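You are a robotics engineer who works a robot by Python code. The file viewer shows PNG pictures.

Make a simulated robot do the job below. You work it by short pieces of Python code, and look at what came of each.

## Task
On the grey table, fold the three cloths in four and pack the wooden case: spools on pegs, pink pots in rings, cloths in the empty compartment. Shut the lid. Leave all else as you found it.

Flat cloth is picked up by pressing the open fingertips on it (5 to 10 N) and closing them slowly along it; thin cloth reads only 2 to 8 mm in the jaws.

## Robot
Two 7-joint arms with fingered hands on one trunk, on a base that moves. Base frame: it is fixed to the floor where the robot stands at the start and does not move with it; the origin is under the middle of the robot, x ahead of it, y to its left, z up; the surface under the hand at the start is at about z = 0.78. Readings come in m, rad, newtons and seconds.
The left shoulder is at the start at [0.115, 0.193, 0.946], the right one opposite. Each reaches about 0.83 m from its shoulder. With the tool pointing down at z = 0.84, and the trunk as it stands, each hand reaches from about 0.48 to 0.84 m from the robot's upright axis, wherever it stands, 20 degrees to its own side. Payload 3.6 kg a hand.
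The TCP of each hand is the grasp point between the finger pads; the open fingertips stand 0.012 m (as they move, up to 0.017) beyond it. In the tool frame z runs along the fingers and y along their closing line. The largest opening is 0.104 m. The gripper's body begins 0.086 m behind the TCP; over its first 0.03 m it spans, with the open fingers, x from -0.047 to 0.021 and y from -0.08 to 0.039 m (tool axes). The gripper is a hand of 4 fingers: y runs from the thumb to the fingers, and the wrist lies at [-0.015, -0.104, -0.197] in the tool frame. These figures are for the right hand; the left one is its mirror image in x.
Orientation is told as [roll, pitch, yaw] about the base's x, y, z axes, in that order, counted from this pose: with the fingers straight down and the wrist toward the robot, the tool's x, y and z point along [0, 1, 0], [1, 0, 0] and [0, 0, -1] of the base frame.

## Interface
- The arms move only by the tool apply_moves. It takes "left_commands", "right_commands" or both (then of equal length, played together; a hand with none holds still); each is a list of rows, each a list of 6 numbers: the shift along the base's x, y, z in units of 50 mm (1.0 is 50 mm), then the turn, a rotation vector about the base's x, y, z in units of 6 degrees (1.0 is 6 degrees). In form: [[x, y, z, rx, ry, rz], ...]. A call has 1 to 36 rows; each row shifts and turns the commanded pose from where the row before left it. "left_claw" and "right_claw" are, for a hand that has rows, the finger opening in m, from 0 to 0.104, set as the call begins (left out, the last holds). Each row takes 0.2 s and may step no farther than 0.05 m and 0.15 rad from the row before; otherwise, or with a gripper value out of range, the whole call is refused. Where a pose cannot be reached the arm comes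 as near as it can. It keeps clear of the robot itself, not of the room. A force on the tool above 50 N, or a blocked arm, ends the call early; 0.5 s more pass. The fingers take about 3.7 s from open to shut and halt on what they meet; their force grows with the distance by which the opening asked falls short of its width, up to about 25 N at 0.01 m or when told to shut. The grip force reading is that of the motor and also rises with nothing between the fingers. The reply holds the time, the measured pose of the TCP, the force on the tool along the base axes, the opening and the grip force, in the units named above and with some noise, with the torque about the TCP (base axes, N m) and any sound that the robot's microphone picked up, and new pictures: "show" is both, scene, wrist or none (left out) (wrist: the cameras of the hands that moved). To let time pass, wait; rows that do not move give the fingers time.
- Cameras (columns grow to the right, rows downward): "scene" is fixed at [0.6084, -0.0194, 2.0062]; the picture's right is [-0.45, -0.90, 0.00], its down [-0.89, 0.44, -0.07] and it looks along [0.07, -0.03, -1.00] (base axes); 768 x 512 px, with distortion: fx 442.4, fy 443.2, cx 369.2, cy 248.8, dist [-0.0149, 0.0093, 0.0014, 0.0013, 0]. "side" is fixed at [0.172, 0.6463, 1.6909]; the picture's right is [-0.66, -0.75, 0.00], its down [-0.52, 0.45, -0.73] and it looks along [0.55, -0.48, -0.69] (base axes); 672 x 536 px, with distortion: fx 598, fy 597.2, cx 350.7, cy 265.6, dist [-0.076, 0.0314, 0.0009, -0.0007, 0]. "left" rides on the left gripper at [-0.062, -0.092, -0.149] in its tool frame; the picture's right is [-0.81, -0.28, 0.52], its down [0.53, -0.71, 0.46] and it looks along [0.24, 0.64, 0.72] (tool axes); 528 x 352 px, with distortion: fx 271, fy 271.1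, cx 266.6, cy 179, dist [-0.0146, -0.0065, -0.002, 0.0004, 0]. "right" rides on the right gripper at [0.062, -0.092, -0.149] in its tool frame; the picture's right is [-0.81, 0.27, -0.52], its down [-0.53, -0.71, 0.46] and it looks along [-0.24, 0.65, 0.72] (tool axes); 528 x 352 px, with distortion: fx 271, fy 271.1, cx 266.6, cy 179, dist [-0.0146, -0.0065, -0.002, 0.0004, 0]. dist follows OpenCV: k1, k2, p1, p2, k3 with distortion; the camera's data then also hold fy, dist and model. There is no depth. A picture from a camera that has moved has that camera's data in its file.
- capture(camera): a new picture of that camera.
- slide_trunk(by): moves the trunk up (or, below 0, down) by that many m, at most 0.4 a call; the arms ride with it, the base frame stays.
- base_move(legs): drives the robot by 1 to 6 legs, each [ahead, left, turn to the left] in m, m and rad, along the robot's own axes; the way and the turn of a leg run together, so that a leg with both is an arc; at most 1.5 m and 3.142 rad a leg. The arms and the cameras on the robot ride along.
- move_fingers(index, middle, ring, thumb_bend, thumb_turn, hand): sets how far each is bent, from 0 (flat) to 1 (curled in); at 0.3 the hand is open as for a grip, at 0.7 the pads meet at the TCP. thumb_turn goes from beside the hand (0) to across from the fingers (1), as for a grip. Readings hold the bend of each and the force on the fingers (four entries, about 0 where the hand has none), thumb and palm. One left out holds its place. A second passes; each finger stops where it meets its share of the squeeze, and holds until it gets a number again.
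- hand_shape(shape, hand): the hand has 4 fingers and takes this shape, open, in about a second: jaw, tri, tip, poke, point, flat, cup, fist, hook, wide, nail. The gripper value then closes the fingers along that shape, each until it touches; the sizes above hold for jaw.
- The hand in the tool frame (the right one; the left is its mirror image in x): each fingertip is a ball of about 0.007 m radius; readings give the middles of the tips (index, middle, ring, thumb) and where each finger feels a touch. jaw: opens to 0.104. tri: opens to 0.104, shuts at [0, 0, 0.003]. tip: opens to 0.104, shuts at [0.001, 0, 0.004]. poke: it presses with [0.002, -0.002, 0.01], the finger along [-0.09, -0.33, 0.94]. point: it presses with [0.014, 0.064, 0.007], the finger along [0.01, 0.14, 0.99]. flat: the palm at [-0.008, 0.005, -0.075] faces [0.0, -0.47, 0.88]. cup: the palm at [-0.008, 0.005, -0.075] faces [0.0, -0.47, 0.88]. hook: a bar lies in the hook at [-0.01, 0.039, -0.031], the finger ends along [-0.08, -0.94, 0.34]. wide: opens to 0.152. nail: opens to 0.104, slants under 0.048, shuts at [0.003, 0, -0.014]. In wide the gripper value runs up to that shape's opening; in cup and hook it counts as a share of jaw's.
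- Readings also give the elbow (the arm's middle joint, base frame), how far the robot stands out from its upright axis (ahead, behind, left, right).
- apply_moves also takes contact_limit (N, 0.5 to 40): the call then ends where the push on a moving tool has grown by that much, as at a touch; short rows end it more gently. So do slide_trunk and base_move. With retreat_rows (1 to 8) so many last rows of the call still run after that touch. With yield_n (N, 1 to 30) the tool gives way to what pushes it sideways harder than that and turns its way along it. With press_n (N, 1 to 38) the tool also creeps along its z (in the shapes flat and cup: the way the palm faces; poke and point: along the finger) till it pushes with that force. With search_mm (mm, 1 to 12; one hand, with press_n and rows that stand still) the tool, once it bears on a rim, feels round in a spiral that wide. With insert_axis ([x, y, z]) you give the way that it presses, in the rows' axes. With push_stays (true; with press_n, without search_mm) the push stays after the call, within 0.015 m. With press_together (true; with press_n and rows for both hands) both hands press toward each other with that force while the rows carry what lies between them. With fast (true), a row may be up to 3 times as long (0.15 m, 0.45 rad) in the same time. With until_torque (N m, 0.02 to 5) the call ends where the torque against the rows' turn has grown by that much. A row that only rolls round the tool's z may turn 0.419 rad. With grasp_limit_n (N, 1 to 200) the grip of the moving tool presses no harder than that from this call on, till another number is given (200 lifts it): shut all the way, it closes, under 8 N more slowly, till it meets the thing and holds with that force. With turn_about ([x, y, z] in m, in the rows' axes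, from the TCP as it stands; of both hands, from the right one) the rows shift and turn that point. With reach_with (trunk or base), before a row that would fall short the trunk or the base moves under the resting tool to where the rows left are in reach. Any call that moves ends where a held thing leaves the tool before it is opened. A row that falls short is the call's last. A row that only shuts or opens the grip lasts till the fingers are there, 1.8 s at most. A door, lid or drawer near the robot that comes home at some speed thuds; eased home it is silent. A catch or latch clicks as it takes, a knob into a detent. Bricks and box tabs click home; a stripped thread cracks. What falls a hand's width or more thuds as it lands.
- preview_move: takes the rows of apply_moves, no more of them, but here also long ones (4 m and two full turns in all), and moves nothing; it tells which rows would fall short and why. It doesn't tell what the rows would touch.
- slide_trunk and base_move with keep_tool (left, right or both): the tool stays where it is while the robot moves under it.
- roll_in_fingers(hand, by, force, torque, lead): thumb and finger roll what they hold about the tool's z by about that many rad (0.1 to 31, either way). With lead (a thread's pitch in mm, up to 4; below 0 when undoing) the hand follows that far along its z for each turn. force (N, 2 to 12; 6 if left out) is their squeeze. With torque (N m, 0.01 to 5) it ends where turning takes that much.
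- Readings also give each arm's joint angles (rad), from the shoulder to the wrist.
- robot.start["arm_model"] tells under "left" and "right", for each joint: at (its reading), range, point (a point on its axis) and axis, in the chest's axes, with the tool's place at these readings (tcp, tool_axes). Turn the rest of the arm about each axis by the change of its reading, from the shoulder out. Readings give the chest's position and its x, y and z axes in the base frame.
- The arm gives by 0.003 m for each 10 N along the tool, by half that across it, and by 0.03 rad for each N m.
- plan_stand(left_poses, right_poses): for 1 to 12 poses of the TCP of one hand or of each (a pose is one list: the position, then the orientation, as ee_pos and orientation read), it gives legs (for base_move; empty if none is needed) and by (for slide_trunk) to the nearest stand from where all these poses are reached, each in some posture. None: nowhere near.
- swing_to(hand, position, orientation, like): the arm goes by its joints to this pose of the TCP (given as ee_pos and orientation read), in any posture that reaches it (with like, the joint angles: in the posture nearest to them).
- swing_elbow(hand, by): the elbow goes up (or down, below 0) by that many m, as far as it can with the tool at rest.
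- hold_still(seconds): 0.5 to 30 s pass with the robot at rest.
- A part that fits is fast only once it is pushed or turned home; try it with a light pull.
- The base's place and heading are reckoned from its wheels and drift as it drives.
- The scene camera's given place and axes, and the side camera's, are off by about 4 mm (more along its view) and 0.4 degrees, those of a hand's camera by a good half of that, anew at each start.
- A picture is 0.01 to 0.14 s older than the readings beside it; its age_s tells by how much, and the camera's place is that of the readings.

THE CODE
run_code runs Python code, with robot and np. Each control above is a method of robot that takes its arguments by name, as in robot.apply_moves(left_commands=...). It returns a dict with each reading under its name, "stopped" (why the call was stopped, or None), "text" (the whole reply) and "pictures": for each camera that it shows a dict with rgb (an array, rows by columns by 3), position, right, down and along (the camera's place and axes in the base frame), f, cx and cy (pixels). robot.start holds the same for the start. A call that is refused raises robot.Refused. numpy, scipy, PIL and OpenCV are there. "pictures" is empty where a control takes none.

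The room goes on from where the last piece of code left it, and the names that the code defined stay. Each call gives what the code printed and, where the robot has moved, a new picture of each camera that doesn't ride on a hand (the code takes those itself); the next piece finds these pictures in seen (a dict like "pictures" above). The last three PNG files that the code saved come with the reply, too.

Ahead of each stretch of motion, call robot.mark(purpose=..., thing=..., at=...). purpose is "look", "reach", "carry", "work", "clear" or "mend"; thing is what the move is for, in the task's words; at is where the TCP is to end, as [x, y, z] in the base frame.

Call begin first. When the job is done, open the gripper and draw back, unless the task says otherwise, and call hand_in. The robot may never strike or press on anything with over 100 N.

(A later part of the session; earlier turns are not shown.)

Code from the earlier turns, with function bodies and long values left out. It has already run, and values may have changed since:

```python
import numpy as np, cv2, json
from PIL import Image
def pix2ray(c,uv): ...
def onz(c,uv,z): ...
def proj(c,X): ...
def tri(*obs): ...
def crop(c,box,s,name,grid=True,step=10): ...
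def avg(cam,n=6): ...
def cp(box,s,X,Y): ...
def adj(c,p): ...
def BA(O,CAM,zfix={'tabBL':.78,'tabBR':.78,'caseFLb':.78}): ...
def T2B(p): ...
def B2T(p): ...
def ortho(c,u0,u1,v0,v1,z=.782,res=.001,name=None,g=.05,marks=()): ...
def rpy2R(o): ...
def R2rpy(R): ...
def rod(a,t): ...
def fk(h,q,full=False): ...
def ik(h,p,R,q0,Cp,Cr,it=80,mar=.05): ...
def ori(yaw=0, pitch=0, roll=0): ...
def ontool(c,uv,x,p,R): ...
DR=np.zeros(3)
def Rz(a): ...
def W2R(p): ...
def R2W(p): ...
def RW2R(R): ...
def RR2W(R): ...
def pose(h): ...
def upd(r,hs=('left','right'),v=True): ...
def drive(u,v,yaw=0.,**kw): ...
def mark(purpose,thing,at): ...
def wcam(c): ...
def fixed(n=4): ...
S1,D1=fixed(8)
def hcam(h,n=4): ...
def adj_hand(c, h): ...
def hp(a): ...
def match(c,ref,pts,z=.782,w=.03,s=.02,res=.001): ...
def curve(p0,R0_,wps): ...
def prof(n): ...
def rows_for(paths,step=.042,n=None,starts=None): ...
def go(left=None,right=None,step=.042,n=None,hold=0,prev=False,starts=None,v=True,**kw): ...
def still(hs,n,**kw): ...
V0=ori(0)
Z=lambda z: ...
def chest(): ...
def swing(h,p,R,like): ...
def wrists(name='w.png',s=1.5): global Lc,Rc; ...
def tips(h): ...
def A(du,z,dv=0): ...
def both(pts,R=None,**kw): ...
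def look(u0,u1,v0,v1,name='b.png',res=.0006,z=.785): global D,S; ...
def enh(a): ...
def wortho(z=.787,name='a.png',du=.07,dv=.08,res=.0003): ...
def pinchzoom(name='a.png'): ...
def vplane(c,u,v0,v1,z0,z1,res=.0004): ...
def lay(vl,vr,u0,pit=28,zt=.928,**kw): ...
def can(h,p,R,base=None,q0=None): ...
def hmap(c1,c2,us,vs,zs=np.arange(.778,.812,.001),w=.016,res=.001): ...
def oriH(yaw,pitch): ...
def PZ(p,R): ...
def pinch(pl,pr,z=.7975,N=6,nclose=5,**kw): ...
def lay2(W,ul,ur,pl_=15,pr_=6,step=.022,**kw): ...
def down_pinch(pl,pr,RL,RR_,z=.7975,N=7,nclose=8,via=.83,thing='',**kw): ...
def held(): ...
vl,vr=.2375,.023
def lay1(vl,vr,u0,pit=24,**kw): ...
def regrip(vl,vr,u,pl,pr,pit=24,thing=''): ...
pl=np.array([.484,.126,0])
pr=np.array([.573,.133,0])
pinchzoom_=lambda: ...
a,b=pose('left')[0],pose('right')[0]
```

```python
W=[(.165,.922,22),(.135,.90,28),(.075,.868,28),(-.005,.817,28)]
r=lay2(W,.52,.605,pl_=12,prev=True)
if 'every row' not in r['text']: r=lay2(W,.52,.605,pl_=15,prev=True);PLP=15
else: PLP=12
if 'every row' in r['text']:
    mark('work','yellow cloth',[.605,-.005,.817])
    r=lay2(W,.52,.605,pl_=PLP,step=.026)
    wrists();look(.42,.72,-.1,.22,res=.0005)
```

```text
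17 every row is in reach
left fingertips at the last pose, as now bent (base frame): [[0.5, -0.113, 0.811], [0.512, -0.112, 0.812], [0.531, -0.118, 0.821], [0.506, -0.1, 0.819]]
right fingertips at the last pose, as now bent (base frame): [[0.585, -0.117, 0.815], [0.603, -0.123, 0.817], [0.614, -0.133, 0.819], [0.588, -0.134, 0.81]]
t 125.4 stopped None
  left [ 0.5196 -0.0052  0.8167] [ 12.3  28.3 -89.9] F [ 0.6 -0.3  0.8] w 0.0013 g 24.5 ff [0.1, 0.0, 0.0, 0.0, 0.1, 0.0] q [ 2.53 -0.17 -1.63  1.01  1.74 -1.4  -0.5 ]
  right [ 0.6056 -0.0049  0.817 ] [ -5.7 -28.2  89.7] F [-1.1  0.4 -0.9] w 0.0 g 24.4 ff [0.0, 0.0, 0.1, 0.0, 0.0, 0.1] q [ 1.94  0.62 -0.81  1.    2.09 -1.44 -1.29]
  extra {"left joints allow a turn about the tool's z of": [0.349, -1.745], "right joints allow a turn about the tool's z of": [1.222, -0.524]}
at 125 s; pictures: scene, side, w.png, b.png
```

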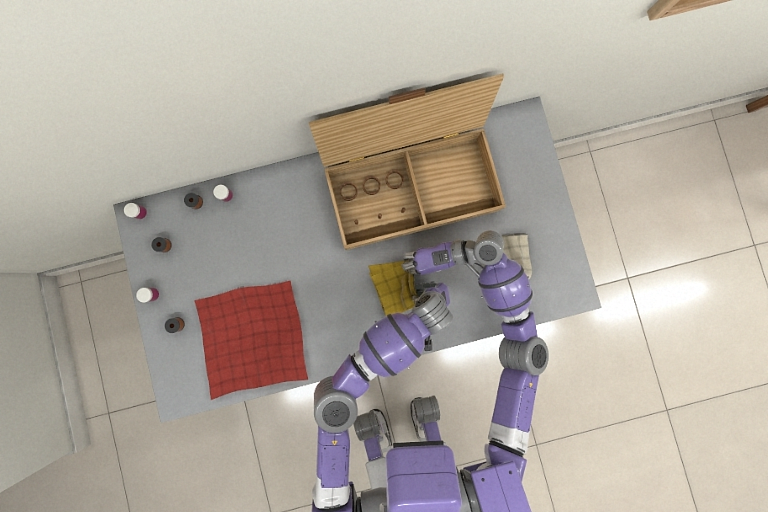

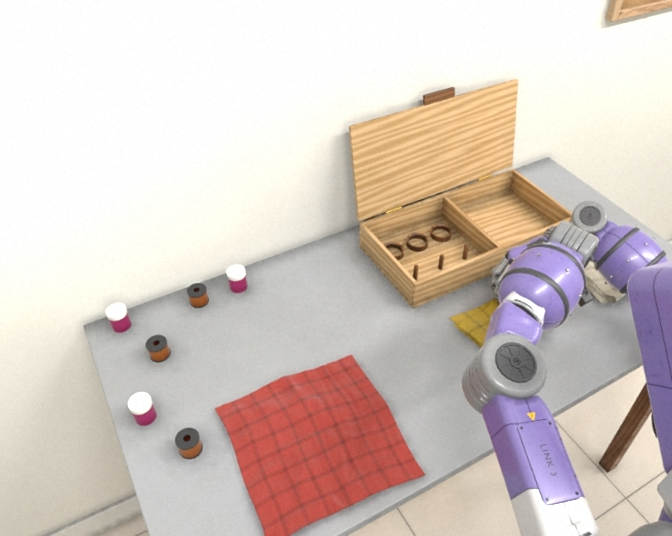

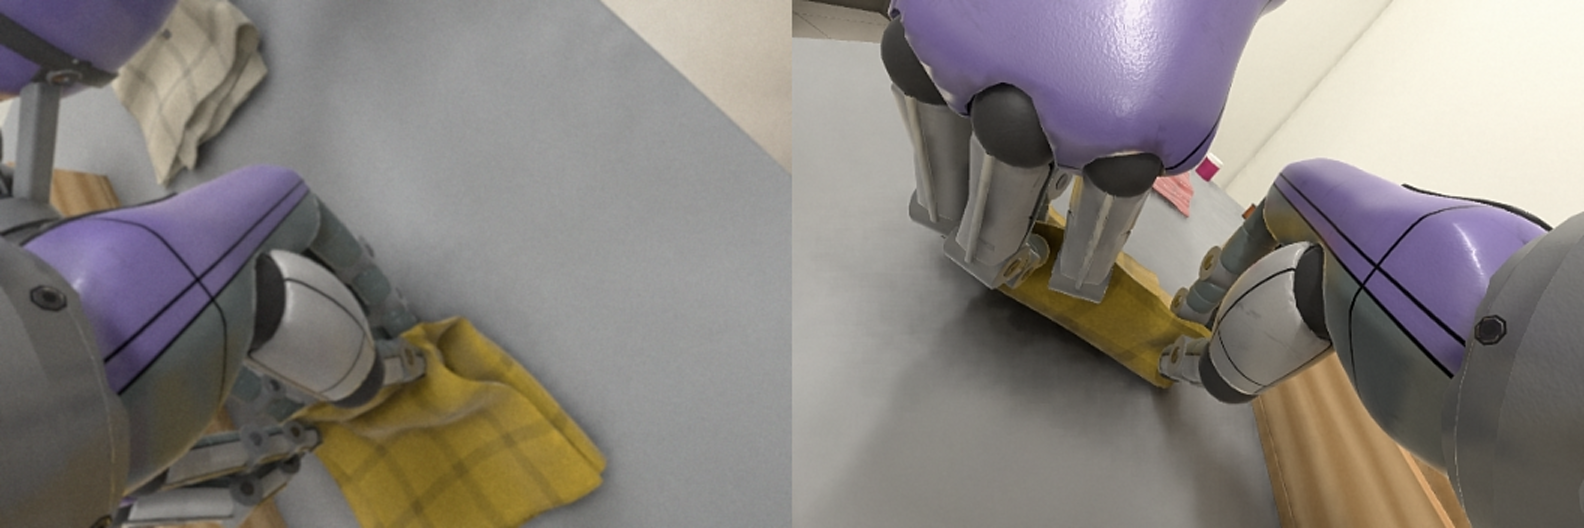

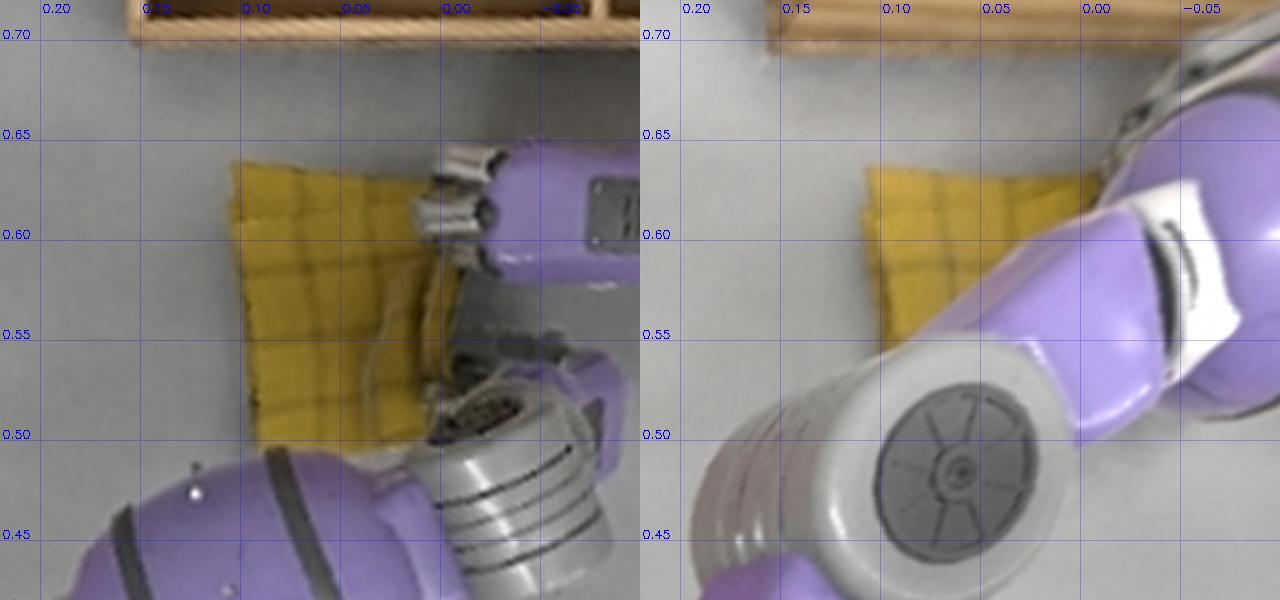

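```python
def let_go2(v,vb,thing,pl_=12,claw=.04,endL=None,endR=None):
    mark('clear',thing,[.55,v-.03,.9])
    lay2([(v-.012,.819,28)],.52,.605,pl_=pl_,n=4,left_claw=claw,right_claw=claw,v=False)
    kw=dict(left=[([.52,v-.015,.85],ori(-88,12,24))]+(endL or [([.52,vb-.03,.89],ori(-55,5,5)),([.525,vb+.109,.88],V0)]),right=[([.605,v-.02,.85],ori(88,6,24))]+(endR or [([.57,v-.01,.89],ori(55,3,5)),([.52,vb-.109,.88],V0)]))
    r=go(**kw,prev=True)
    if 'every row' in r['text']: go(**kw,step=.048);return True
if let_go2(-.005,.143,'yellow cloth'):
    mark('reach','red cloth',[.52,.35,.795])
    r=drive(-.05,.452)
    Lc=hcam('left');Rc=hcam('right');S,D=fixed(4)
    for c in(Lc,Rc): print(match(c,S1,[(.6,.46),(.55,.46),(.6,.4),(.6,.52),(.5,.46)],s=.015).round(4))
    Image.fromarray(np.hstack([ortho(c,.36,.70,.29,.64,res=.0007,z=.783) for c in(S1,Lc,Rc)])).save('a.png')
    look(.42,.72,-.1,.22,res=.0005)
```

```text
16 every row is in reach
left fingertips at the last pose, as now bent (base frame): [[0.588, 0.131, 0.877], [0.593, 0.147, 0.877], [0.595, 0.164, 0.881], [0.536, 0.148, 0.878]]
right fingertips at the last pose, as now bent (base frame): [[0.541, -0.07, 0.876], [0.538, -0.086, 0.876], [0.535, -0.103, 0.88], [0.486, -0.064, 0.877]]
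t 130.0 stopped None
  left [0.5249 0.2518 0.8805] [-0.2  0.  -0.3] F [-0.2 -0.1 -0.1] w 0.041 g 0.1 ff [0.0, 0.0, 0.0, 0.0, 0.0, 0.1] q [ 2.64  0.76 -1.57  1.94  1.3  -1.45  1.19]
  right [0.5199 0.0333 0.8796] [ 0.1  0.2 -0.2] F [ 0.  -0.2 -0.2] w 0.041 g 0.1 ff [0.1, 0.0, 0.0, 0.0, 0.0, 0.0] q [ 2.36  0.69 -1.23  1.95  1.16 -1.69  1.17]
  extra {"left joints allow a turn about the tool's z of": [2.443, -2.269], "right joints allow a turn about the tool's z of": [2.269, -2.618]}
t 133.2 stopped None
  left [0.5294 0.5618 0.8806] [-0.2  0.  -0.5] F [-0.1  0.1  0. ] w 0.041 g 0.1 ff [0.0, 0.1, 0.0, 0.0, 0.1, 0.0] q [ 2.64  0.76 -1.57  1.94  1.3  -1.46  1.2 ]
  right [0.522  0.3442 0.88  ] [ 0.   0.2 -0.8] F [-0.1 -0.1 -0.4] w 0.041 g 0.1 ff [0.0, 0.0, 0.0, 0.1, 0.0, 0.0] q [ 2.36  0.69 -1.23  1.95  1.16 -1.69  1.16]
base [-0.0465  0.4517  0.    ] -0.63
[[ 0.6     0.46   -0.0009 -0.0015  0.7027]
 [ 0.55    0.46   -0.0017 -0.0002  0.8181]
 [ 0.6     0.4    -0.0004 -0.0012  0.7186]
 [ 0.6     0.52    0.     -0.001   0.7762]
 [ 0.5     0.46   -0.002   0.015   0.4409]]
[[ 0.6     0.46    0.0002 -0.0022  0.6802]
 [ 0.55    0.46   -0.0004 -0.0021  0.8247]
 [ 0.6     0.4     0.0012 -0.0023  0.8697]
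 [ 0.6     0.52    0.0014 -0.0015  0.741 ]
 [ 0.5     0.46    0.015  -0.004   0.4218]]
at 133 s; pictures: scene, side, a.png, b.png
```

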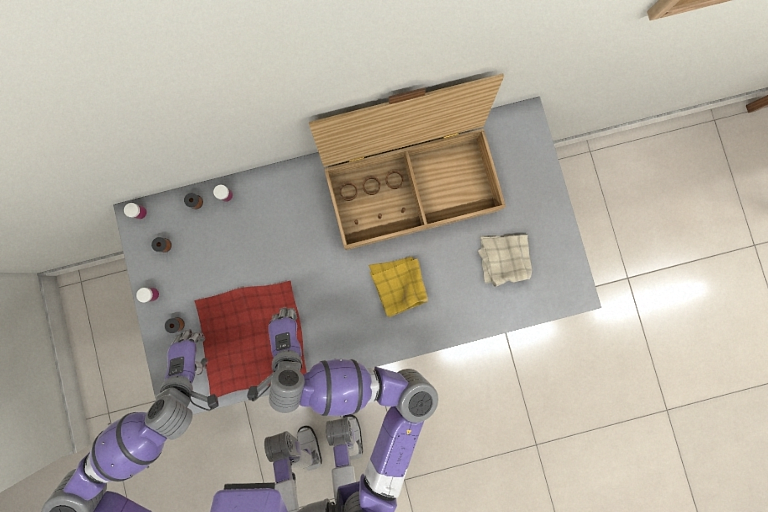

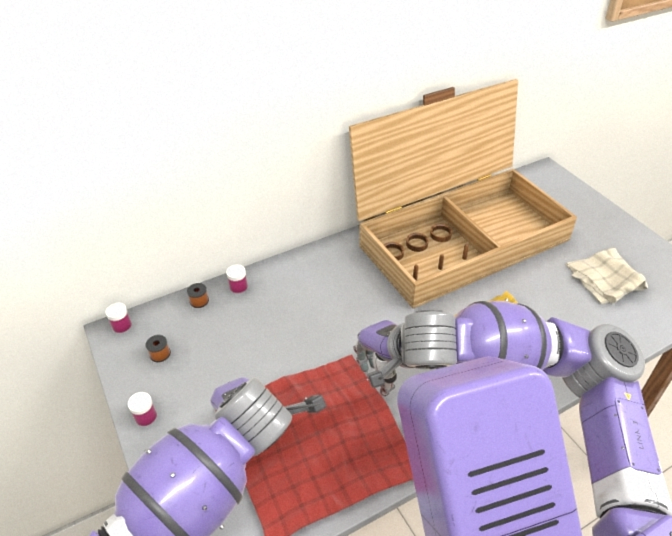

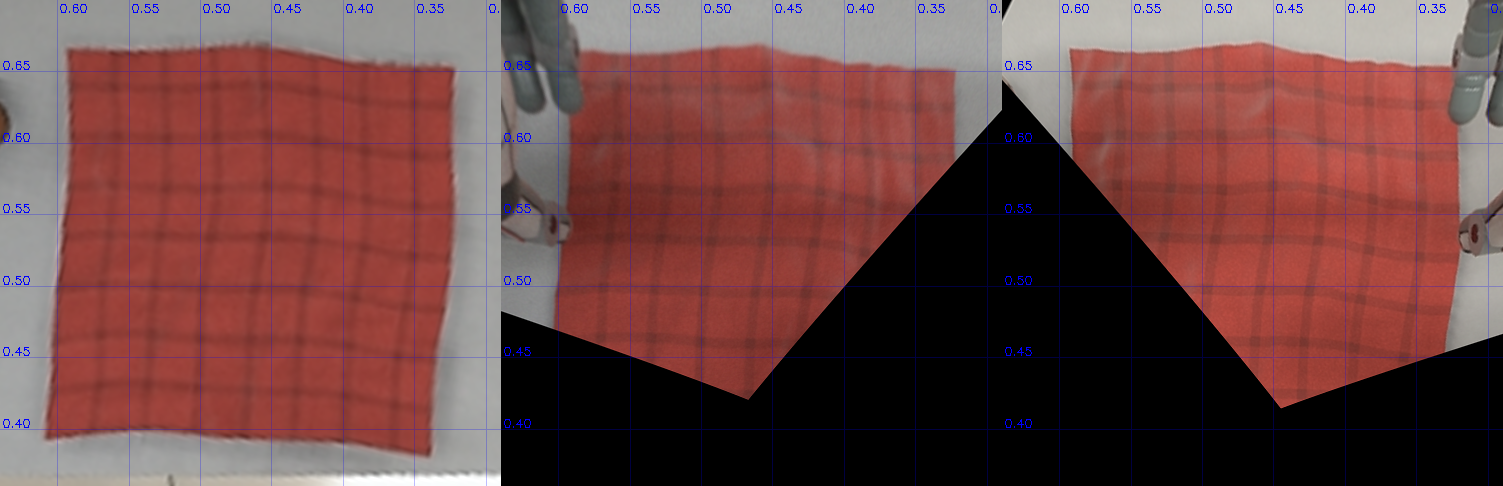

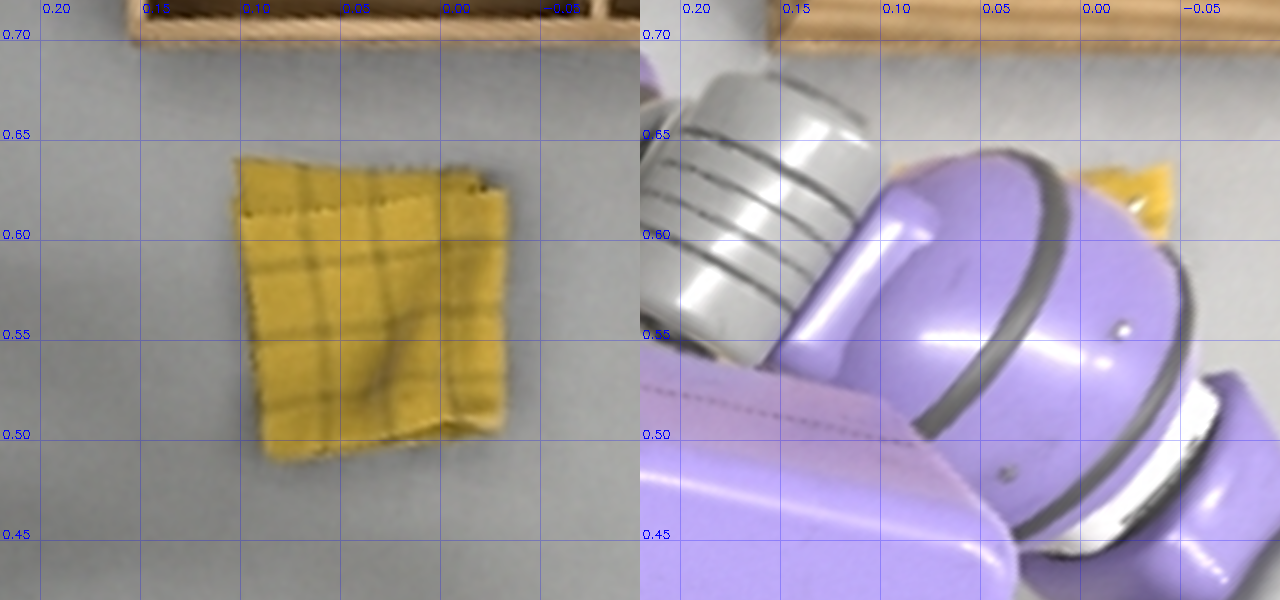

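```python
DR[1]-=.0015
pl=np.array([.5245,.569,0]);pr=np.array([.5125,.352,0])
down_pinch(pl,pr,ori(-3),ori(-3),thing='red cloth')
wrists();pinchzoom()
mark('work','red cloth',[.64,.352,.945])
vl,vr=.5665,.352
r=go(left=[[.527,.5675,.825]],right=[[.516,.3535,.825]],n=3)
if held():
    r=go(left=[([.553,vl,.89],ori(-2)),([.64,vl,.945],V0)],right=[([.547,vr,.89],ori(-2)),([.64,vr,.945],V0)],step=.026,hold=1)
wrists();S,D=fixed(2)
```

```text
t 134.3 stopped None
  left [0.5248 0.5681 0.7977] [ 0.  -0.1 -3.1] F [0.  0.  0.2] w 0.041 g 0.0 ff [0.0, 0.0, 0.1, 0.0, 0.1, 0.0] q [ 2.49  0.82 -1.66  2.05  1.12 -1.33  1.25]
  right [0.5129 0.3516 0.7971] [ 0.   0.3 -2.8] F [ 0.   0.  -0.3] w 0.041 g 0.1 ff [0.1, 0.0, 0.0, 0.1, 0.0, 0.0] q [ 2.2   0.71 -1.31  2.06  0.98 -1.63  1.3 ]
  extra {"left joints allow a turn about the tool's z of": [3.491, -2.443], "right joints allow a turn about the tool's z of": [2.269, -3.84]}
t 135.7 stopped None
  left [0.5249 0.5676 0.7921] [-0.1 -0.4 -3.1] F [0.7 0.2 9.4] w 0.041 g 0.0 ff [0.1, 0.1, 0.0, 0.0, 0.0, 0.0] q [ 2.47  0.82 -1.66  2.05  1.09 -1.33  1.26]
  right [0.5125 0.3514 0.7928] [ 0.1 -0.1 -2.9] F [-0.3 -0.3  7.7] w 0.0412 g 0.0 ff [0.0, 0.1, 0.1, 0.0, 0.0, 0.0] q [ 2.19  0.71 -1.31  2.07  0.96 -1.62  1.3 ]
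  extra {'left_mean force': [0.31, 0.27, 4.77], 'right_mean force': [0.28, 0.05, 4.64], "left joints allow a turn about the tool's z of": [3.665, -2.443], "right joints allow a turn about the tool's z of": [2.269, -3.84]}
t 139.5 stopped None
  left [0.5244 0.5673 0.7929] [-0.1 -0.3 -3.1] F [-0.1 -0.2  6.9] w 0.0 g 25.0 ff [0.1, 0.0, 0.0, 0.0, 0.0, 0.1] q [ 2.47  0.82 -1.65  2.05  1.1  -1.33  1.26]
  right [0.5124 0.3518 0.7937] [ 0.3 -0.2 -2.8] F [0.  0.4 6.6] w 0.0 g 25.3 ff [0.1, 0.0, 0.0, 0.0, 0.0, 0.1] q [ 2.19  0.72 -1.31  2.07  0.97 -1.62  1.31]
  extra {'left_mean force': [-0.35, -0.32, 6.81], 'right_mean force': [0.13, 0.55, 6.52], "left joints allow a turn about the tool's z of": [3.665, -2.443], "right joints allow a turn about the tool's z of": [2.269, -3.84]}
t 140.6 stopped None
  left [0.5271 0.5676 0.8213] [ 0.  -0.1 -3.1] F [-0.4 -1.8 -0.3] w 0.0 g 25.3 ff [0.0, 0.0, 0.0, 0.1, 0.1, 0.1] q [ 2.51  0.81 -1.61  2.02  1.17 -1.37  1.22]
  right [0.5161 0.3529 0.821 ] [ 0.1  0.1 -2.8] F [ 0.1  2.  -0.4] w 0.0 g 24.9 ff [0.0, 0.0, 0.0, 0.1, 0.0, 0.0] q [ 2.23  0.69 -1.27  2.04  1.02 -1.67  1.27]
  extra {"left joints allow a turn about the tool's z of": [3.491, -2.443], "right joints allow a turn about the tool's z of": [2.269, -3.665]}
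t 142.7 stopped None
  left [0.6394 0.5668 0.9446] [0.1 0.3 0.1] F [-0.4 -2.1 -0.3] w 0.0 g 25.0 ff [0.1, 0.0, 0.0, 0.0, 0.1, 0.1] q [ 2.64  0.51 -1.51  1.31  1.35 -1.44  0.81]
  right [0.6397 0.3522 0.9442] [-0.1 -0.2 -0. ] F [-0.1  1.8 -0.4] w 0.0 g 25.1 ff [0.0, 0.1, 0.0, 0.0, 0.0, 0.0] q [ 2.47  0.42 -1.21  1.28  1.13 -1.59  0.77]
  extra {"left joints allow a turn about the tool's z of": [1.222, -1.396], "right joints allow a turn about the tool's z of": [1.222, -1.222]}
at 144 s; pictures: scene, side, a.png, w.png
```

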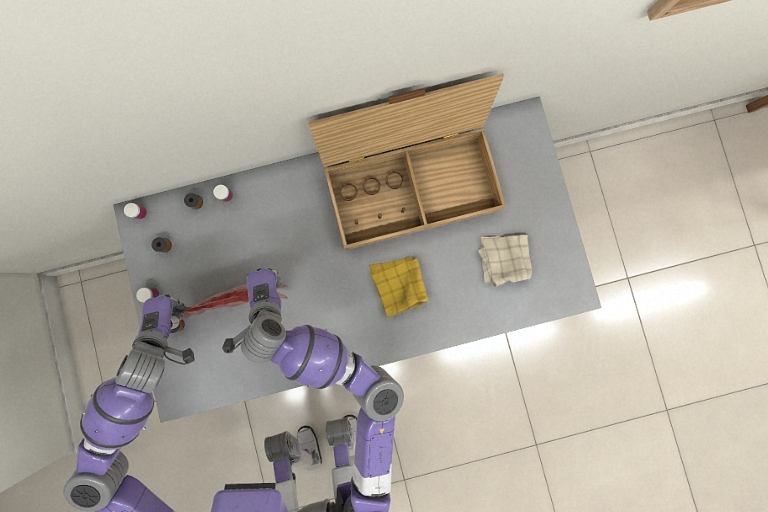

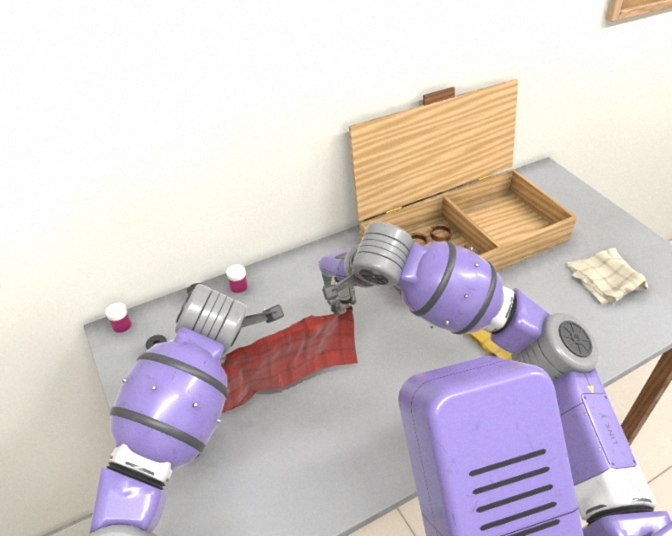

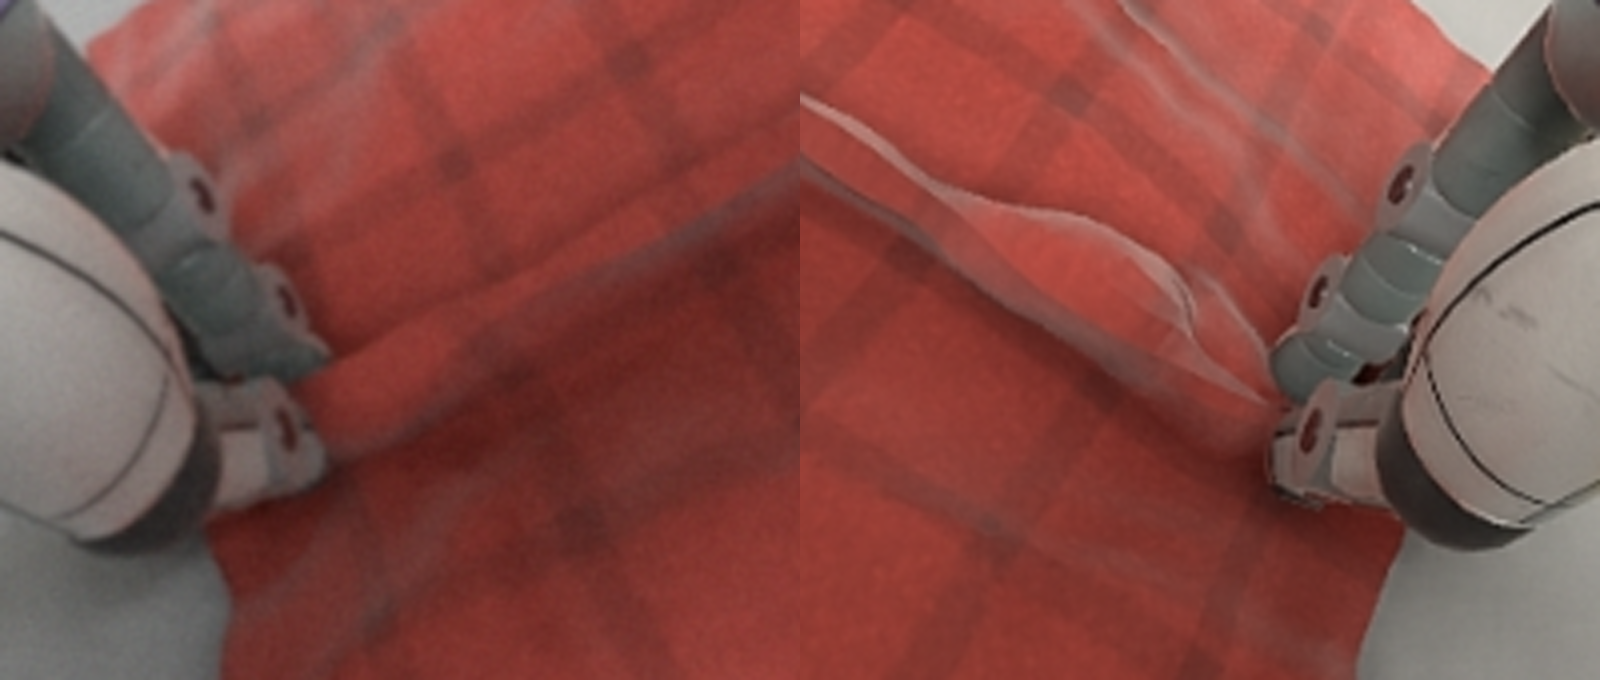

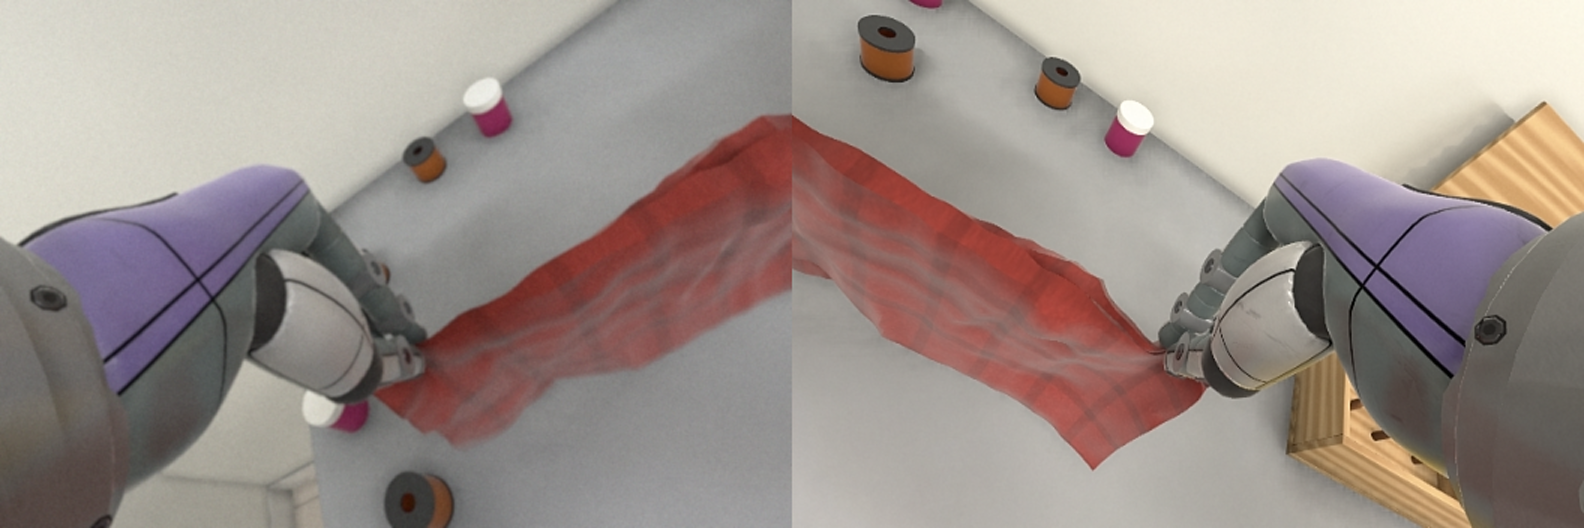

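```python
ITEMVIEW=(hcam('left',4),hcam('right',4),DR.copy())
vl,vr=.551,.338
mark('work','red cloth',[.48,vr,.813])
W=[(.634,.922,12),(.60,.904,18),(.54,.866,22),(.483,.813,24)]
r=go(left=[([u,vl+d,z],ori(0,p)) for (u,z,p),d in zip(W,(.011,.006,.002,0))],right=[([u,vr+d,z],ori(0,p)) for (u,z,p),d in zip(W,(.011,.006,.002,0))],step=.024)
wrists();look(.42,.70,.27,.63,res=.0005)
```

```text
t 147.9 stopped None
  left [0.484  0.5516 0.8135] [ -0.4 -24.   -0. ] F [-0.3 -1.2 -0.6] w 0.0 g 24.4 ff [0.0, 0.1, 0.0, 0.0, 0.1, 0.0] q [ 2.46  0.84 -1.74  2.47  0.56 -1.56  1.7 ]
  right [0.4834 0.3381 0.8135] [  0.3 -23.9  -0.2] F [ 0.2  1.4 -0.6] w 0.0 g 24.5 ff [0.0, 0.0, 0.0, 0.0, 0.0, 0.0] q [ 2.13  0.87 -1.39  2.47  0.5  -1.64  1.48]
  extra {"left joints allow a turn about the tool's z of": [4.538, -1.222], "right joints allow a turn about the tool's z of": [1.222, -4.538]}
at 148 s; pictures: scene, side, w.png, b.png
```

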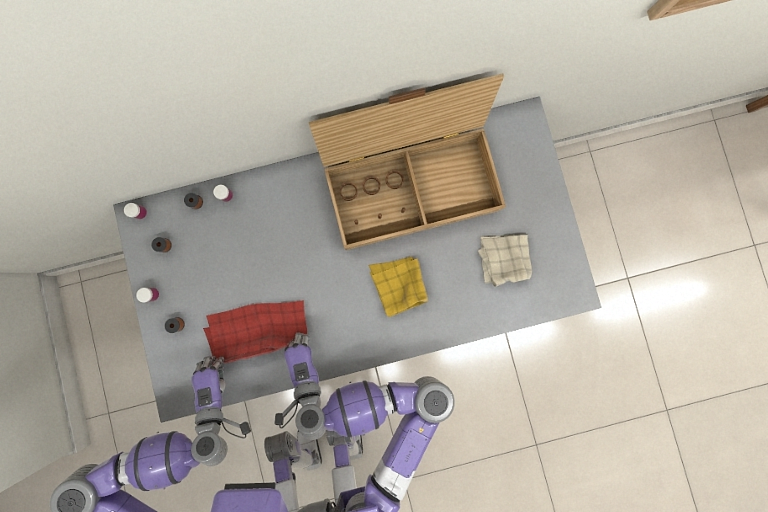

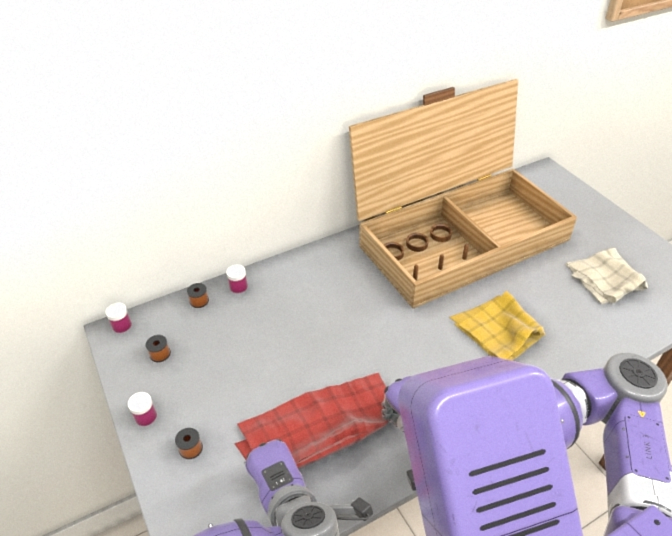

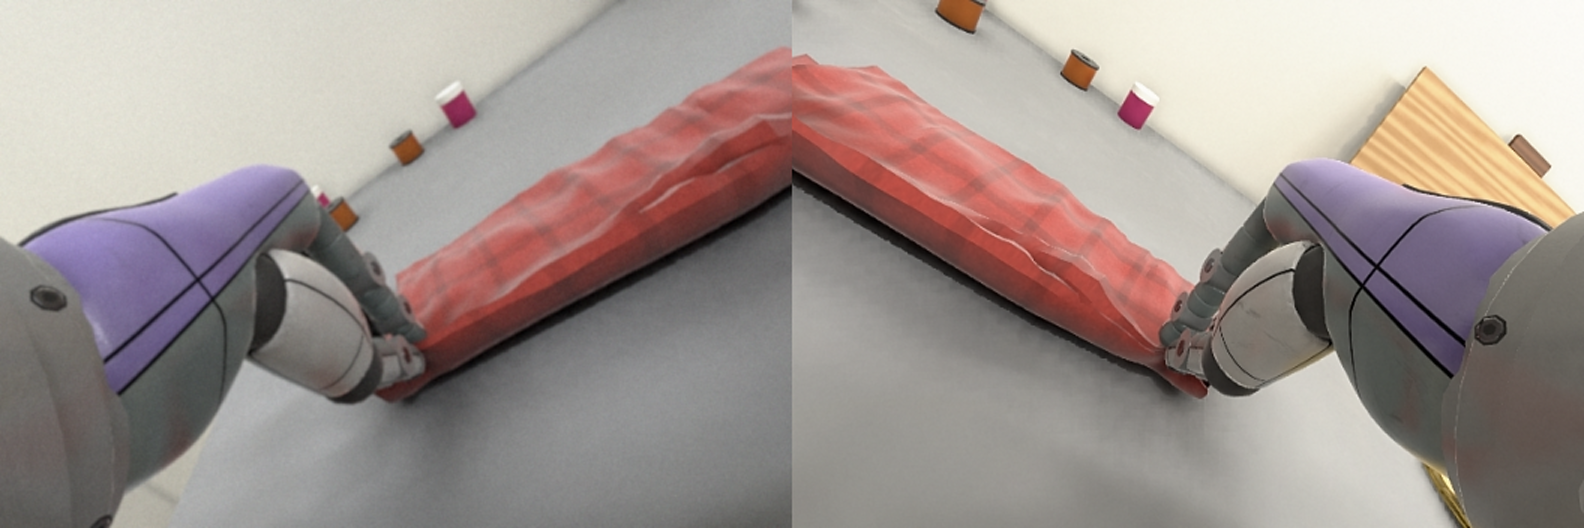

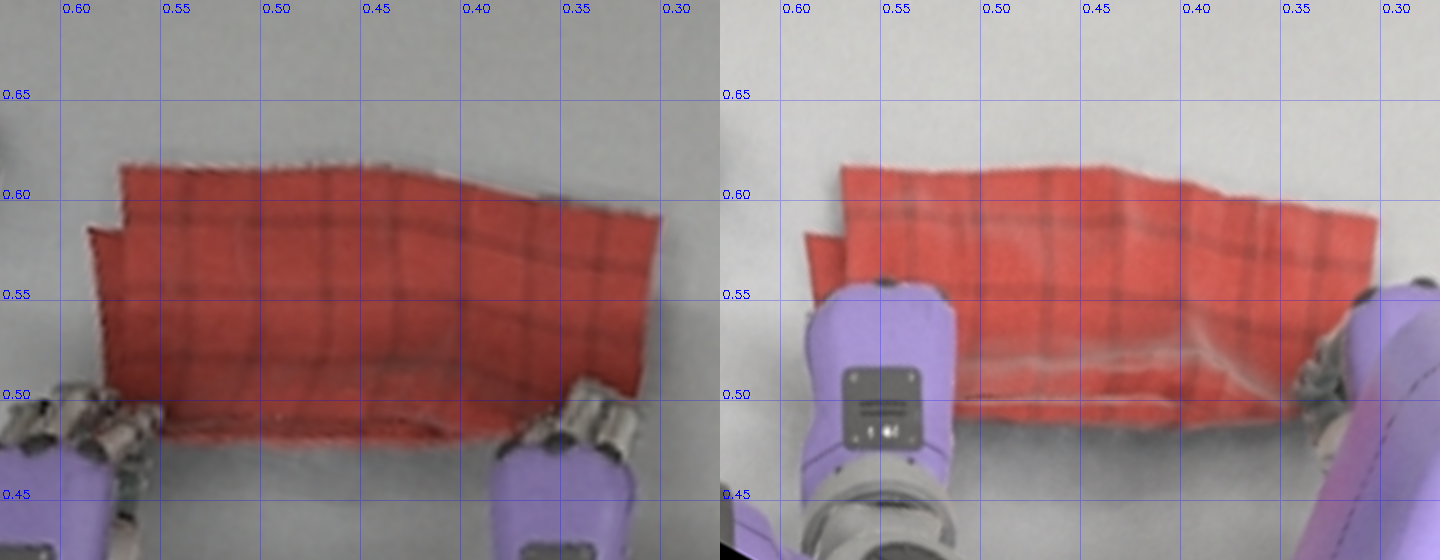

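```python
pl=np.array([.486,.445,0]);pr=np.array([.575,.443,0])
regrip(vl,vr,.484,pl,pr,thing='red cloth')
wrists();wortho(dv=.09);look(.42,.70,.27,.63,res=.0005)
```

```text
15 every row is in reach
left fingertips at the last pose, as now bent (base frame): [[0.553, 0.31, 0.82], [0.57, 0.306, 0.823], [0.584, 0.303, 0.829], [0.571, 0.369, 0.822]]
right fingertips at the last pose, as now bent (base frame): [[0.652, 0.349, 0.821], [0.668, 0.345, 0.821], [0.684, 0.342, 0.825], [0.644, 0.288, 0.823]]
t 152.5 stopped None
  left [0.4862 0.4449 0.8248] [  9.3  -0.1 -89.8] F [-0.4  0.4 -0.3] w 0.0457 g 0.0 ff [0.1, 0.0, 0.0, 0.0, 0.0, 0.1] q [ 2.46  0.64 -1.57  1.8   1.87 -1.   -0.48]
  right [0.5747 0.4428 0.8248] [-0.1  0.4 90.1] F [-0.1  0.1 -0.4] w 0.047 g 0.0 ff [0.0, 0.1, 0.0, 0.0, 0.1, 0.1] q [ 2.24  0.35 -1.2   1.13  1.84 -1.43 -0.8 ]
  extra {"left joints allow a turn about the tool's z of": [1.571, -2.443], "right joints allow a turn about the tool's z of": [1.222, -0.524]}
at 152 s; pictures: scene, side, w.png, a.png, b.png
```

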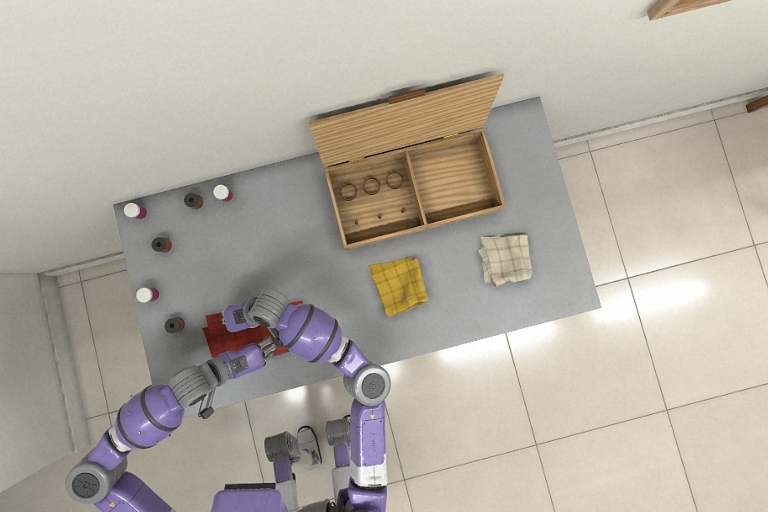

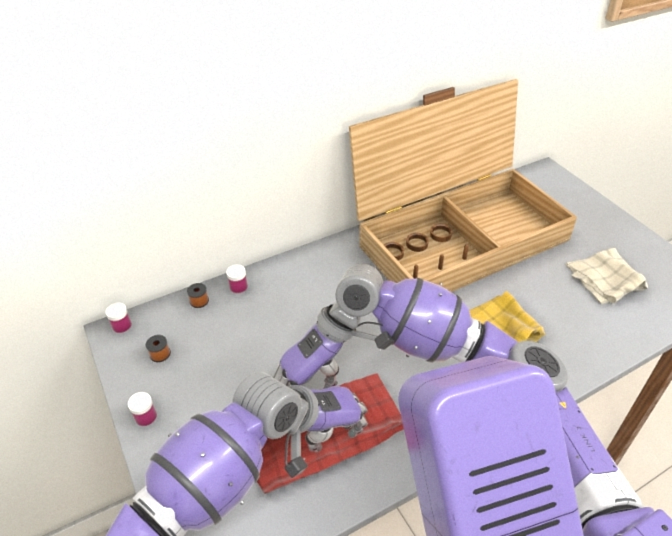

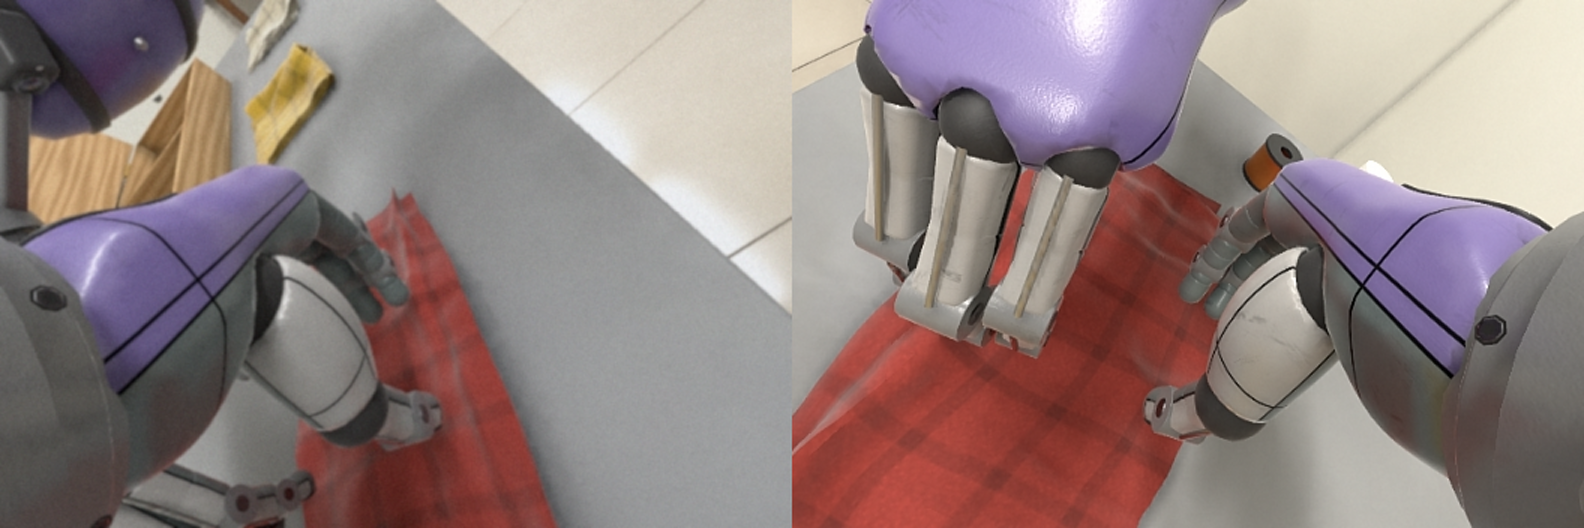

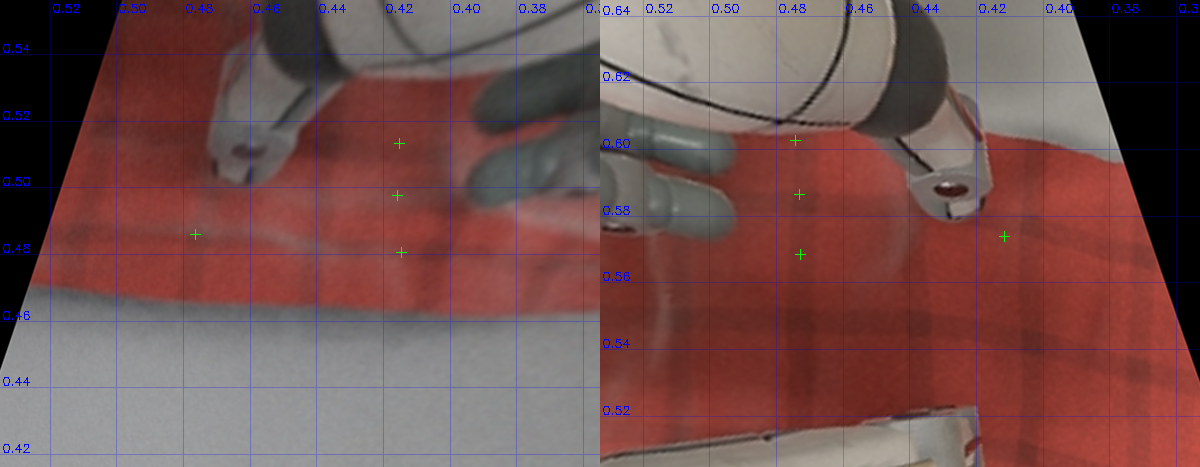

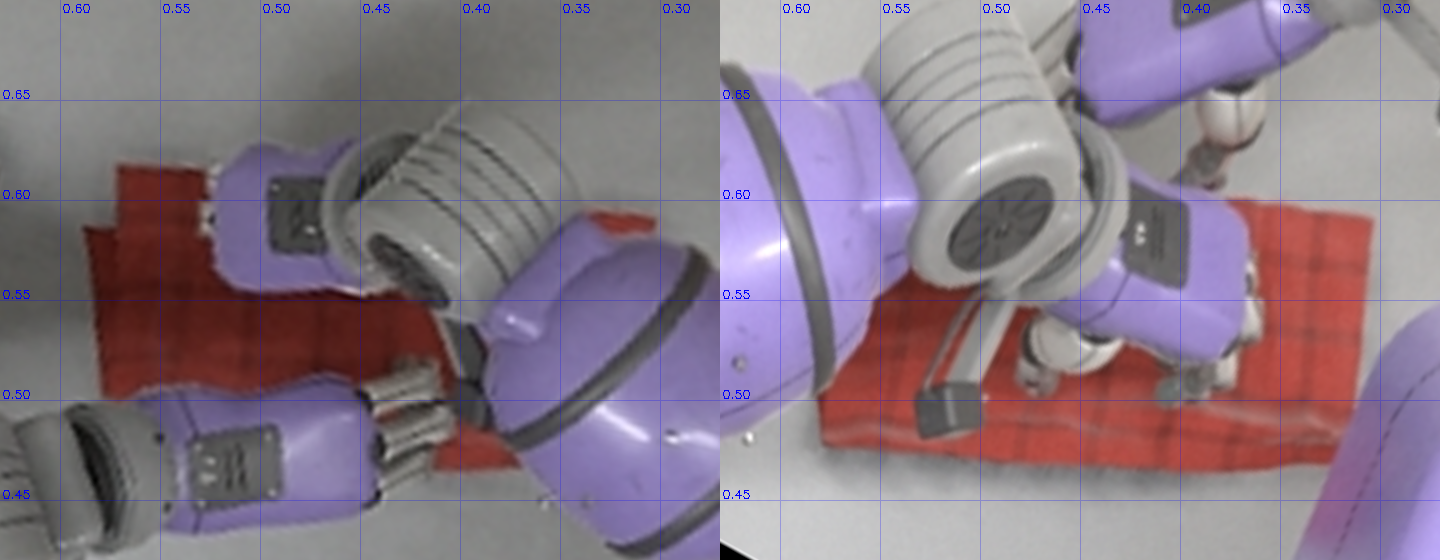

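```python
pl=np.array([.480,.446,0]);pr=np.array([.570,.444,0])
down_pinch(pl,pr,ori(-90,9),ori(90,0),z=.798,N=8,nclose=9,via=.812,thing='red cloth',left_claw=.051,right_claw=.051)
pinchzoom_()
a,b=pose('left')[0],pose('right')[0]
mark('work','red cloth',[.605,.48,.935])
r=go(left=[[a[0]+.003,a[1]+.001,.826]],right=[[b[0]+.001,b[1],.827]],n=3)
if held():
    r=go(left=[([.498,.455,.89],ori(-90,11)),([.52,.48,.935],ori(-90,13))],right=[([.583,.454,.89],ori(90,3)),([.605,.48,.935],ori(90,6))],step=.026,hold=1)
wrists();S,D=fixed(2)
```

```text
t 153.1 stopped None
  left [0.4797 0.4462 0.7982] [  8.8   0.1 -89.8] F [-0.5  0.1 -0.1] w 0.0499 g 0.2 ff [0.0, 0.0, 0.1, 0.0, 0.1, 0.0] q [ 2.42  0.65 -1.59  1.84  1.82 -0.96 -0.46]
  right [0.5707 0.4442 0.7984] [ 0.2 -0.2 90.1] F [-0.3 -0.1 -0.1] w 0.0497 g 0.0 ff [0.1, 0.1, 0.0, 0.0, 0.0, 0.0] q [ 2.18  0.37 -1.2   1.17  1.82 -1.38 -0.8 ]
  extra {"left joints allow a turn about the tool's z of": [1.571, -2.618], "right joints allow a turn about the tool's z of": [1.222, -0.698]}
t 154.2 stopped None
  left [0.4808 0.4459 0.793 ] [  8.9  -0.4 -89.9] F [-1.6  0.2  7.1] w 0.0506 g 0.0 ff [0.0, 0.0, 0.1, 0.0, 0.0, 0.0] q [ 2.4   0.65 -1.58  1.83  1.81 -0.94 -0.47]
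  right [0.5699 0.4449 0.7939] [ 0.  -0.2 90.1] F [ 0.7 -0.1  9. ] w 0.0502 g 0.0 ff [0.0, 0.0, 0.0, 0.1, 0.0, 0.1] q [ 2.17  0.37 -1.2   1.18  1.81 -1.38 -0.8 ]
  extra {'left_mean force': [-0.72, 0.35, 3.26], 'right_mean force': [0.2, -0.27, 3.93], "left joints allow a turn about the tool's z of": [1.571, -2.618], "right joints allow a turn about the tool's z of": [1.222, -0.698]}
t 158.6 stopped None
  left [0.4825 0.4452 0.7942] [  9.4  -0.1 -89.8] F [ 2.7 -1.2  8.3] w 0.0 g 25.0 ff [0.1, 0.0, 0.0, 0.1, 0.1, 0.0] q [ 2.4   0.65 -1.59  1.83  1.8  -0.95 -0.47]
  right [0.5697 0.4452 0.7941] [ 0.1 -0.3 90.1] F [-2.1 -0.3  8.1] w 0.0 g 24.6 ff [0.0, 0.0, 0.0, 0.0, 0.0, 0.0] q [ 2.17  0.37 -1.2   1.18  1.81 -1.38 -0.8 ]
  extra {'left_mean force': [2.33, -1.66, 8.34], 'right_mean force': [-2.22, -0.02, 8.05], "left joints allow a turn about the tool's z of": [1.571, -2.618], "right joints allow a turn about the tool's z of": [1.222, -0.698]}
t 159.8 stopped None
  left [0.4845 0.4469 0.8214] [  8.9   0.1 -89.9] F [ 1.1 -0.5 -0.3] w 0.0 g 24.6 ff [0.0, 0.0, 0.0, 0.0, 0.0, 0.0] q [ 2.44  0.64 -1.54  1.8   1.86 -1.01 -0.47]
  right [0.5708 0.4443 0.8229] [ 0.3 -0.2 90.1] F [-1.4  0.4 -0.6] w 0.0 g 25.1 ff [0.0, 0.0, 0.0, 0.0, 0.0, 0.1] q [ 2.22  0.35 -1.17  1.15  1.82 -1.43 -0.79]
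  extra {"left joints allow a turn about the tool's z of": [1.571, -2.443], "right joints allow a turn about the tool's z of": [1.222, -0.698]}
t 161.8 stopped None
  left [0.5201 0.4805 0.9348] [ 13.    0.  -90.4] F [ 0.   0.  -0.6] w 0.0 g 25.1 ff [0.0, 0.1, 0.1, 0.0, 0.1, 0.0] q [ 2.58  0.62 -1.41  1.57  2.   -1.24 -0.63]
  right [0.6054 0.4801 0.9349] [-6.3 -0.1 89.7] F [-0.8  0.  -0.5] w 0.0 g 24.6 ff [0.0, 0.1, 0.0, 0.0, 0.0, 0.0] q [ 2.46  0.12 -1.13  0.77  1.81 -1.53 -0.88]
  extra {"left joints allow a turn about the tool's z of": [1.571, -2.269], "right joints allow a turn about the tool's z of": [1.222, -0.175]}
at 163 s; pictures: scene, side, a.png, w.png
```

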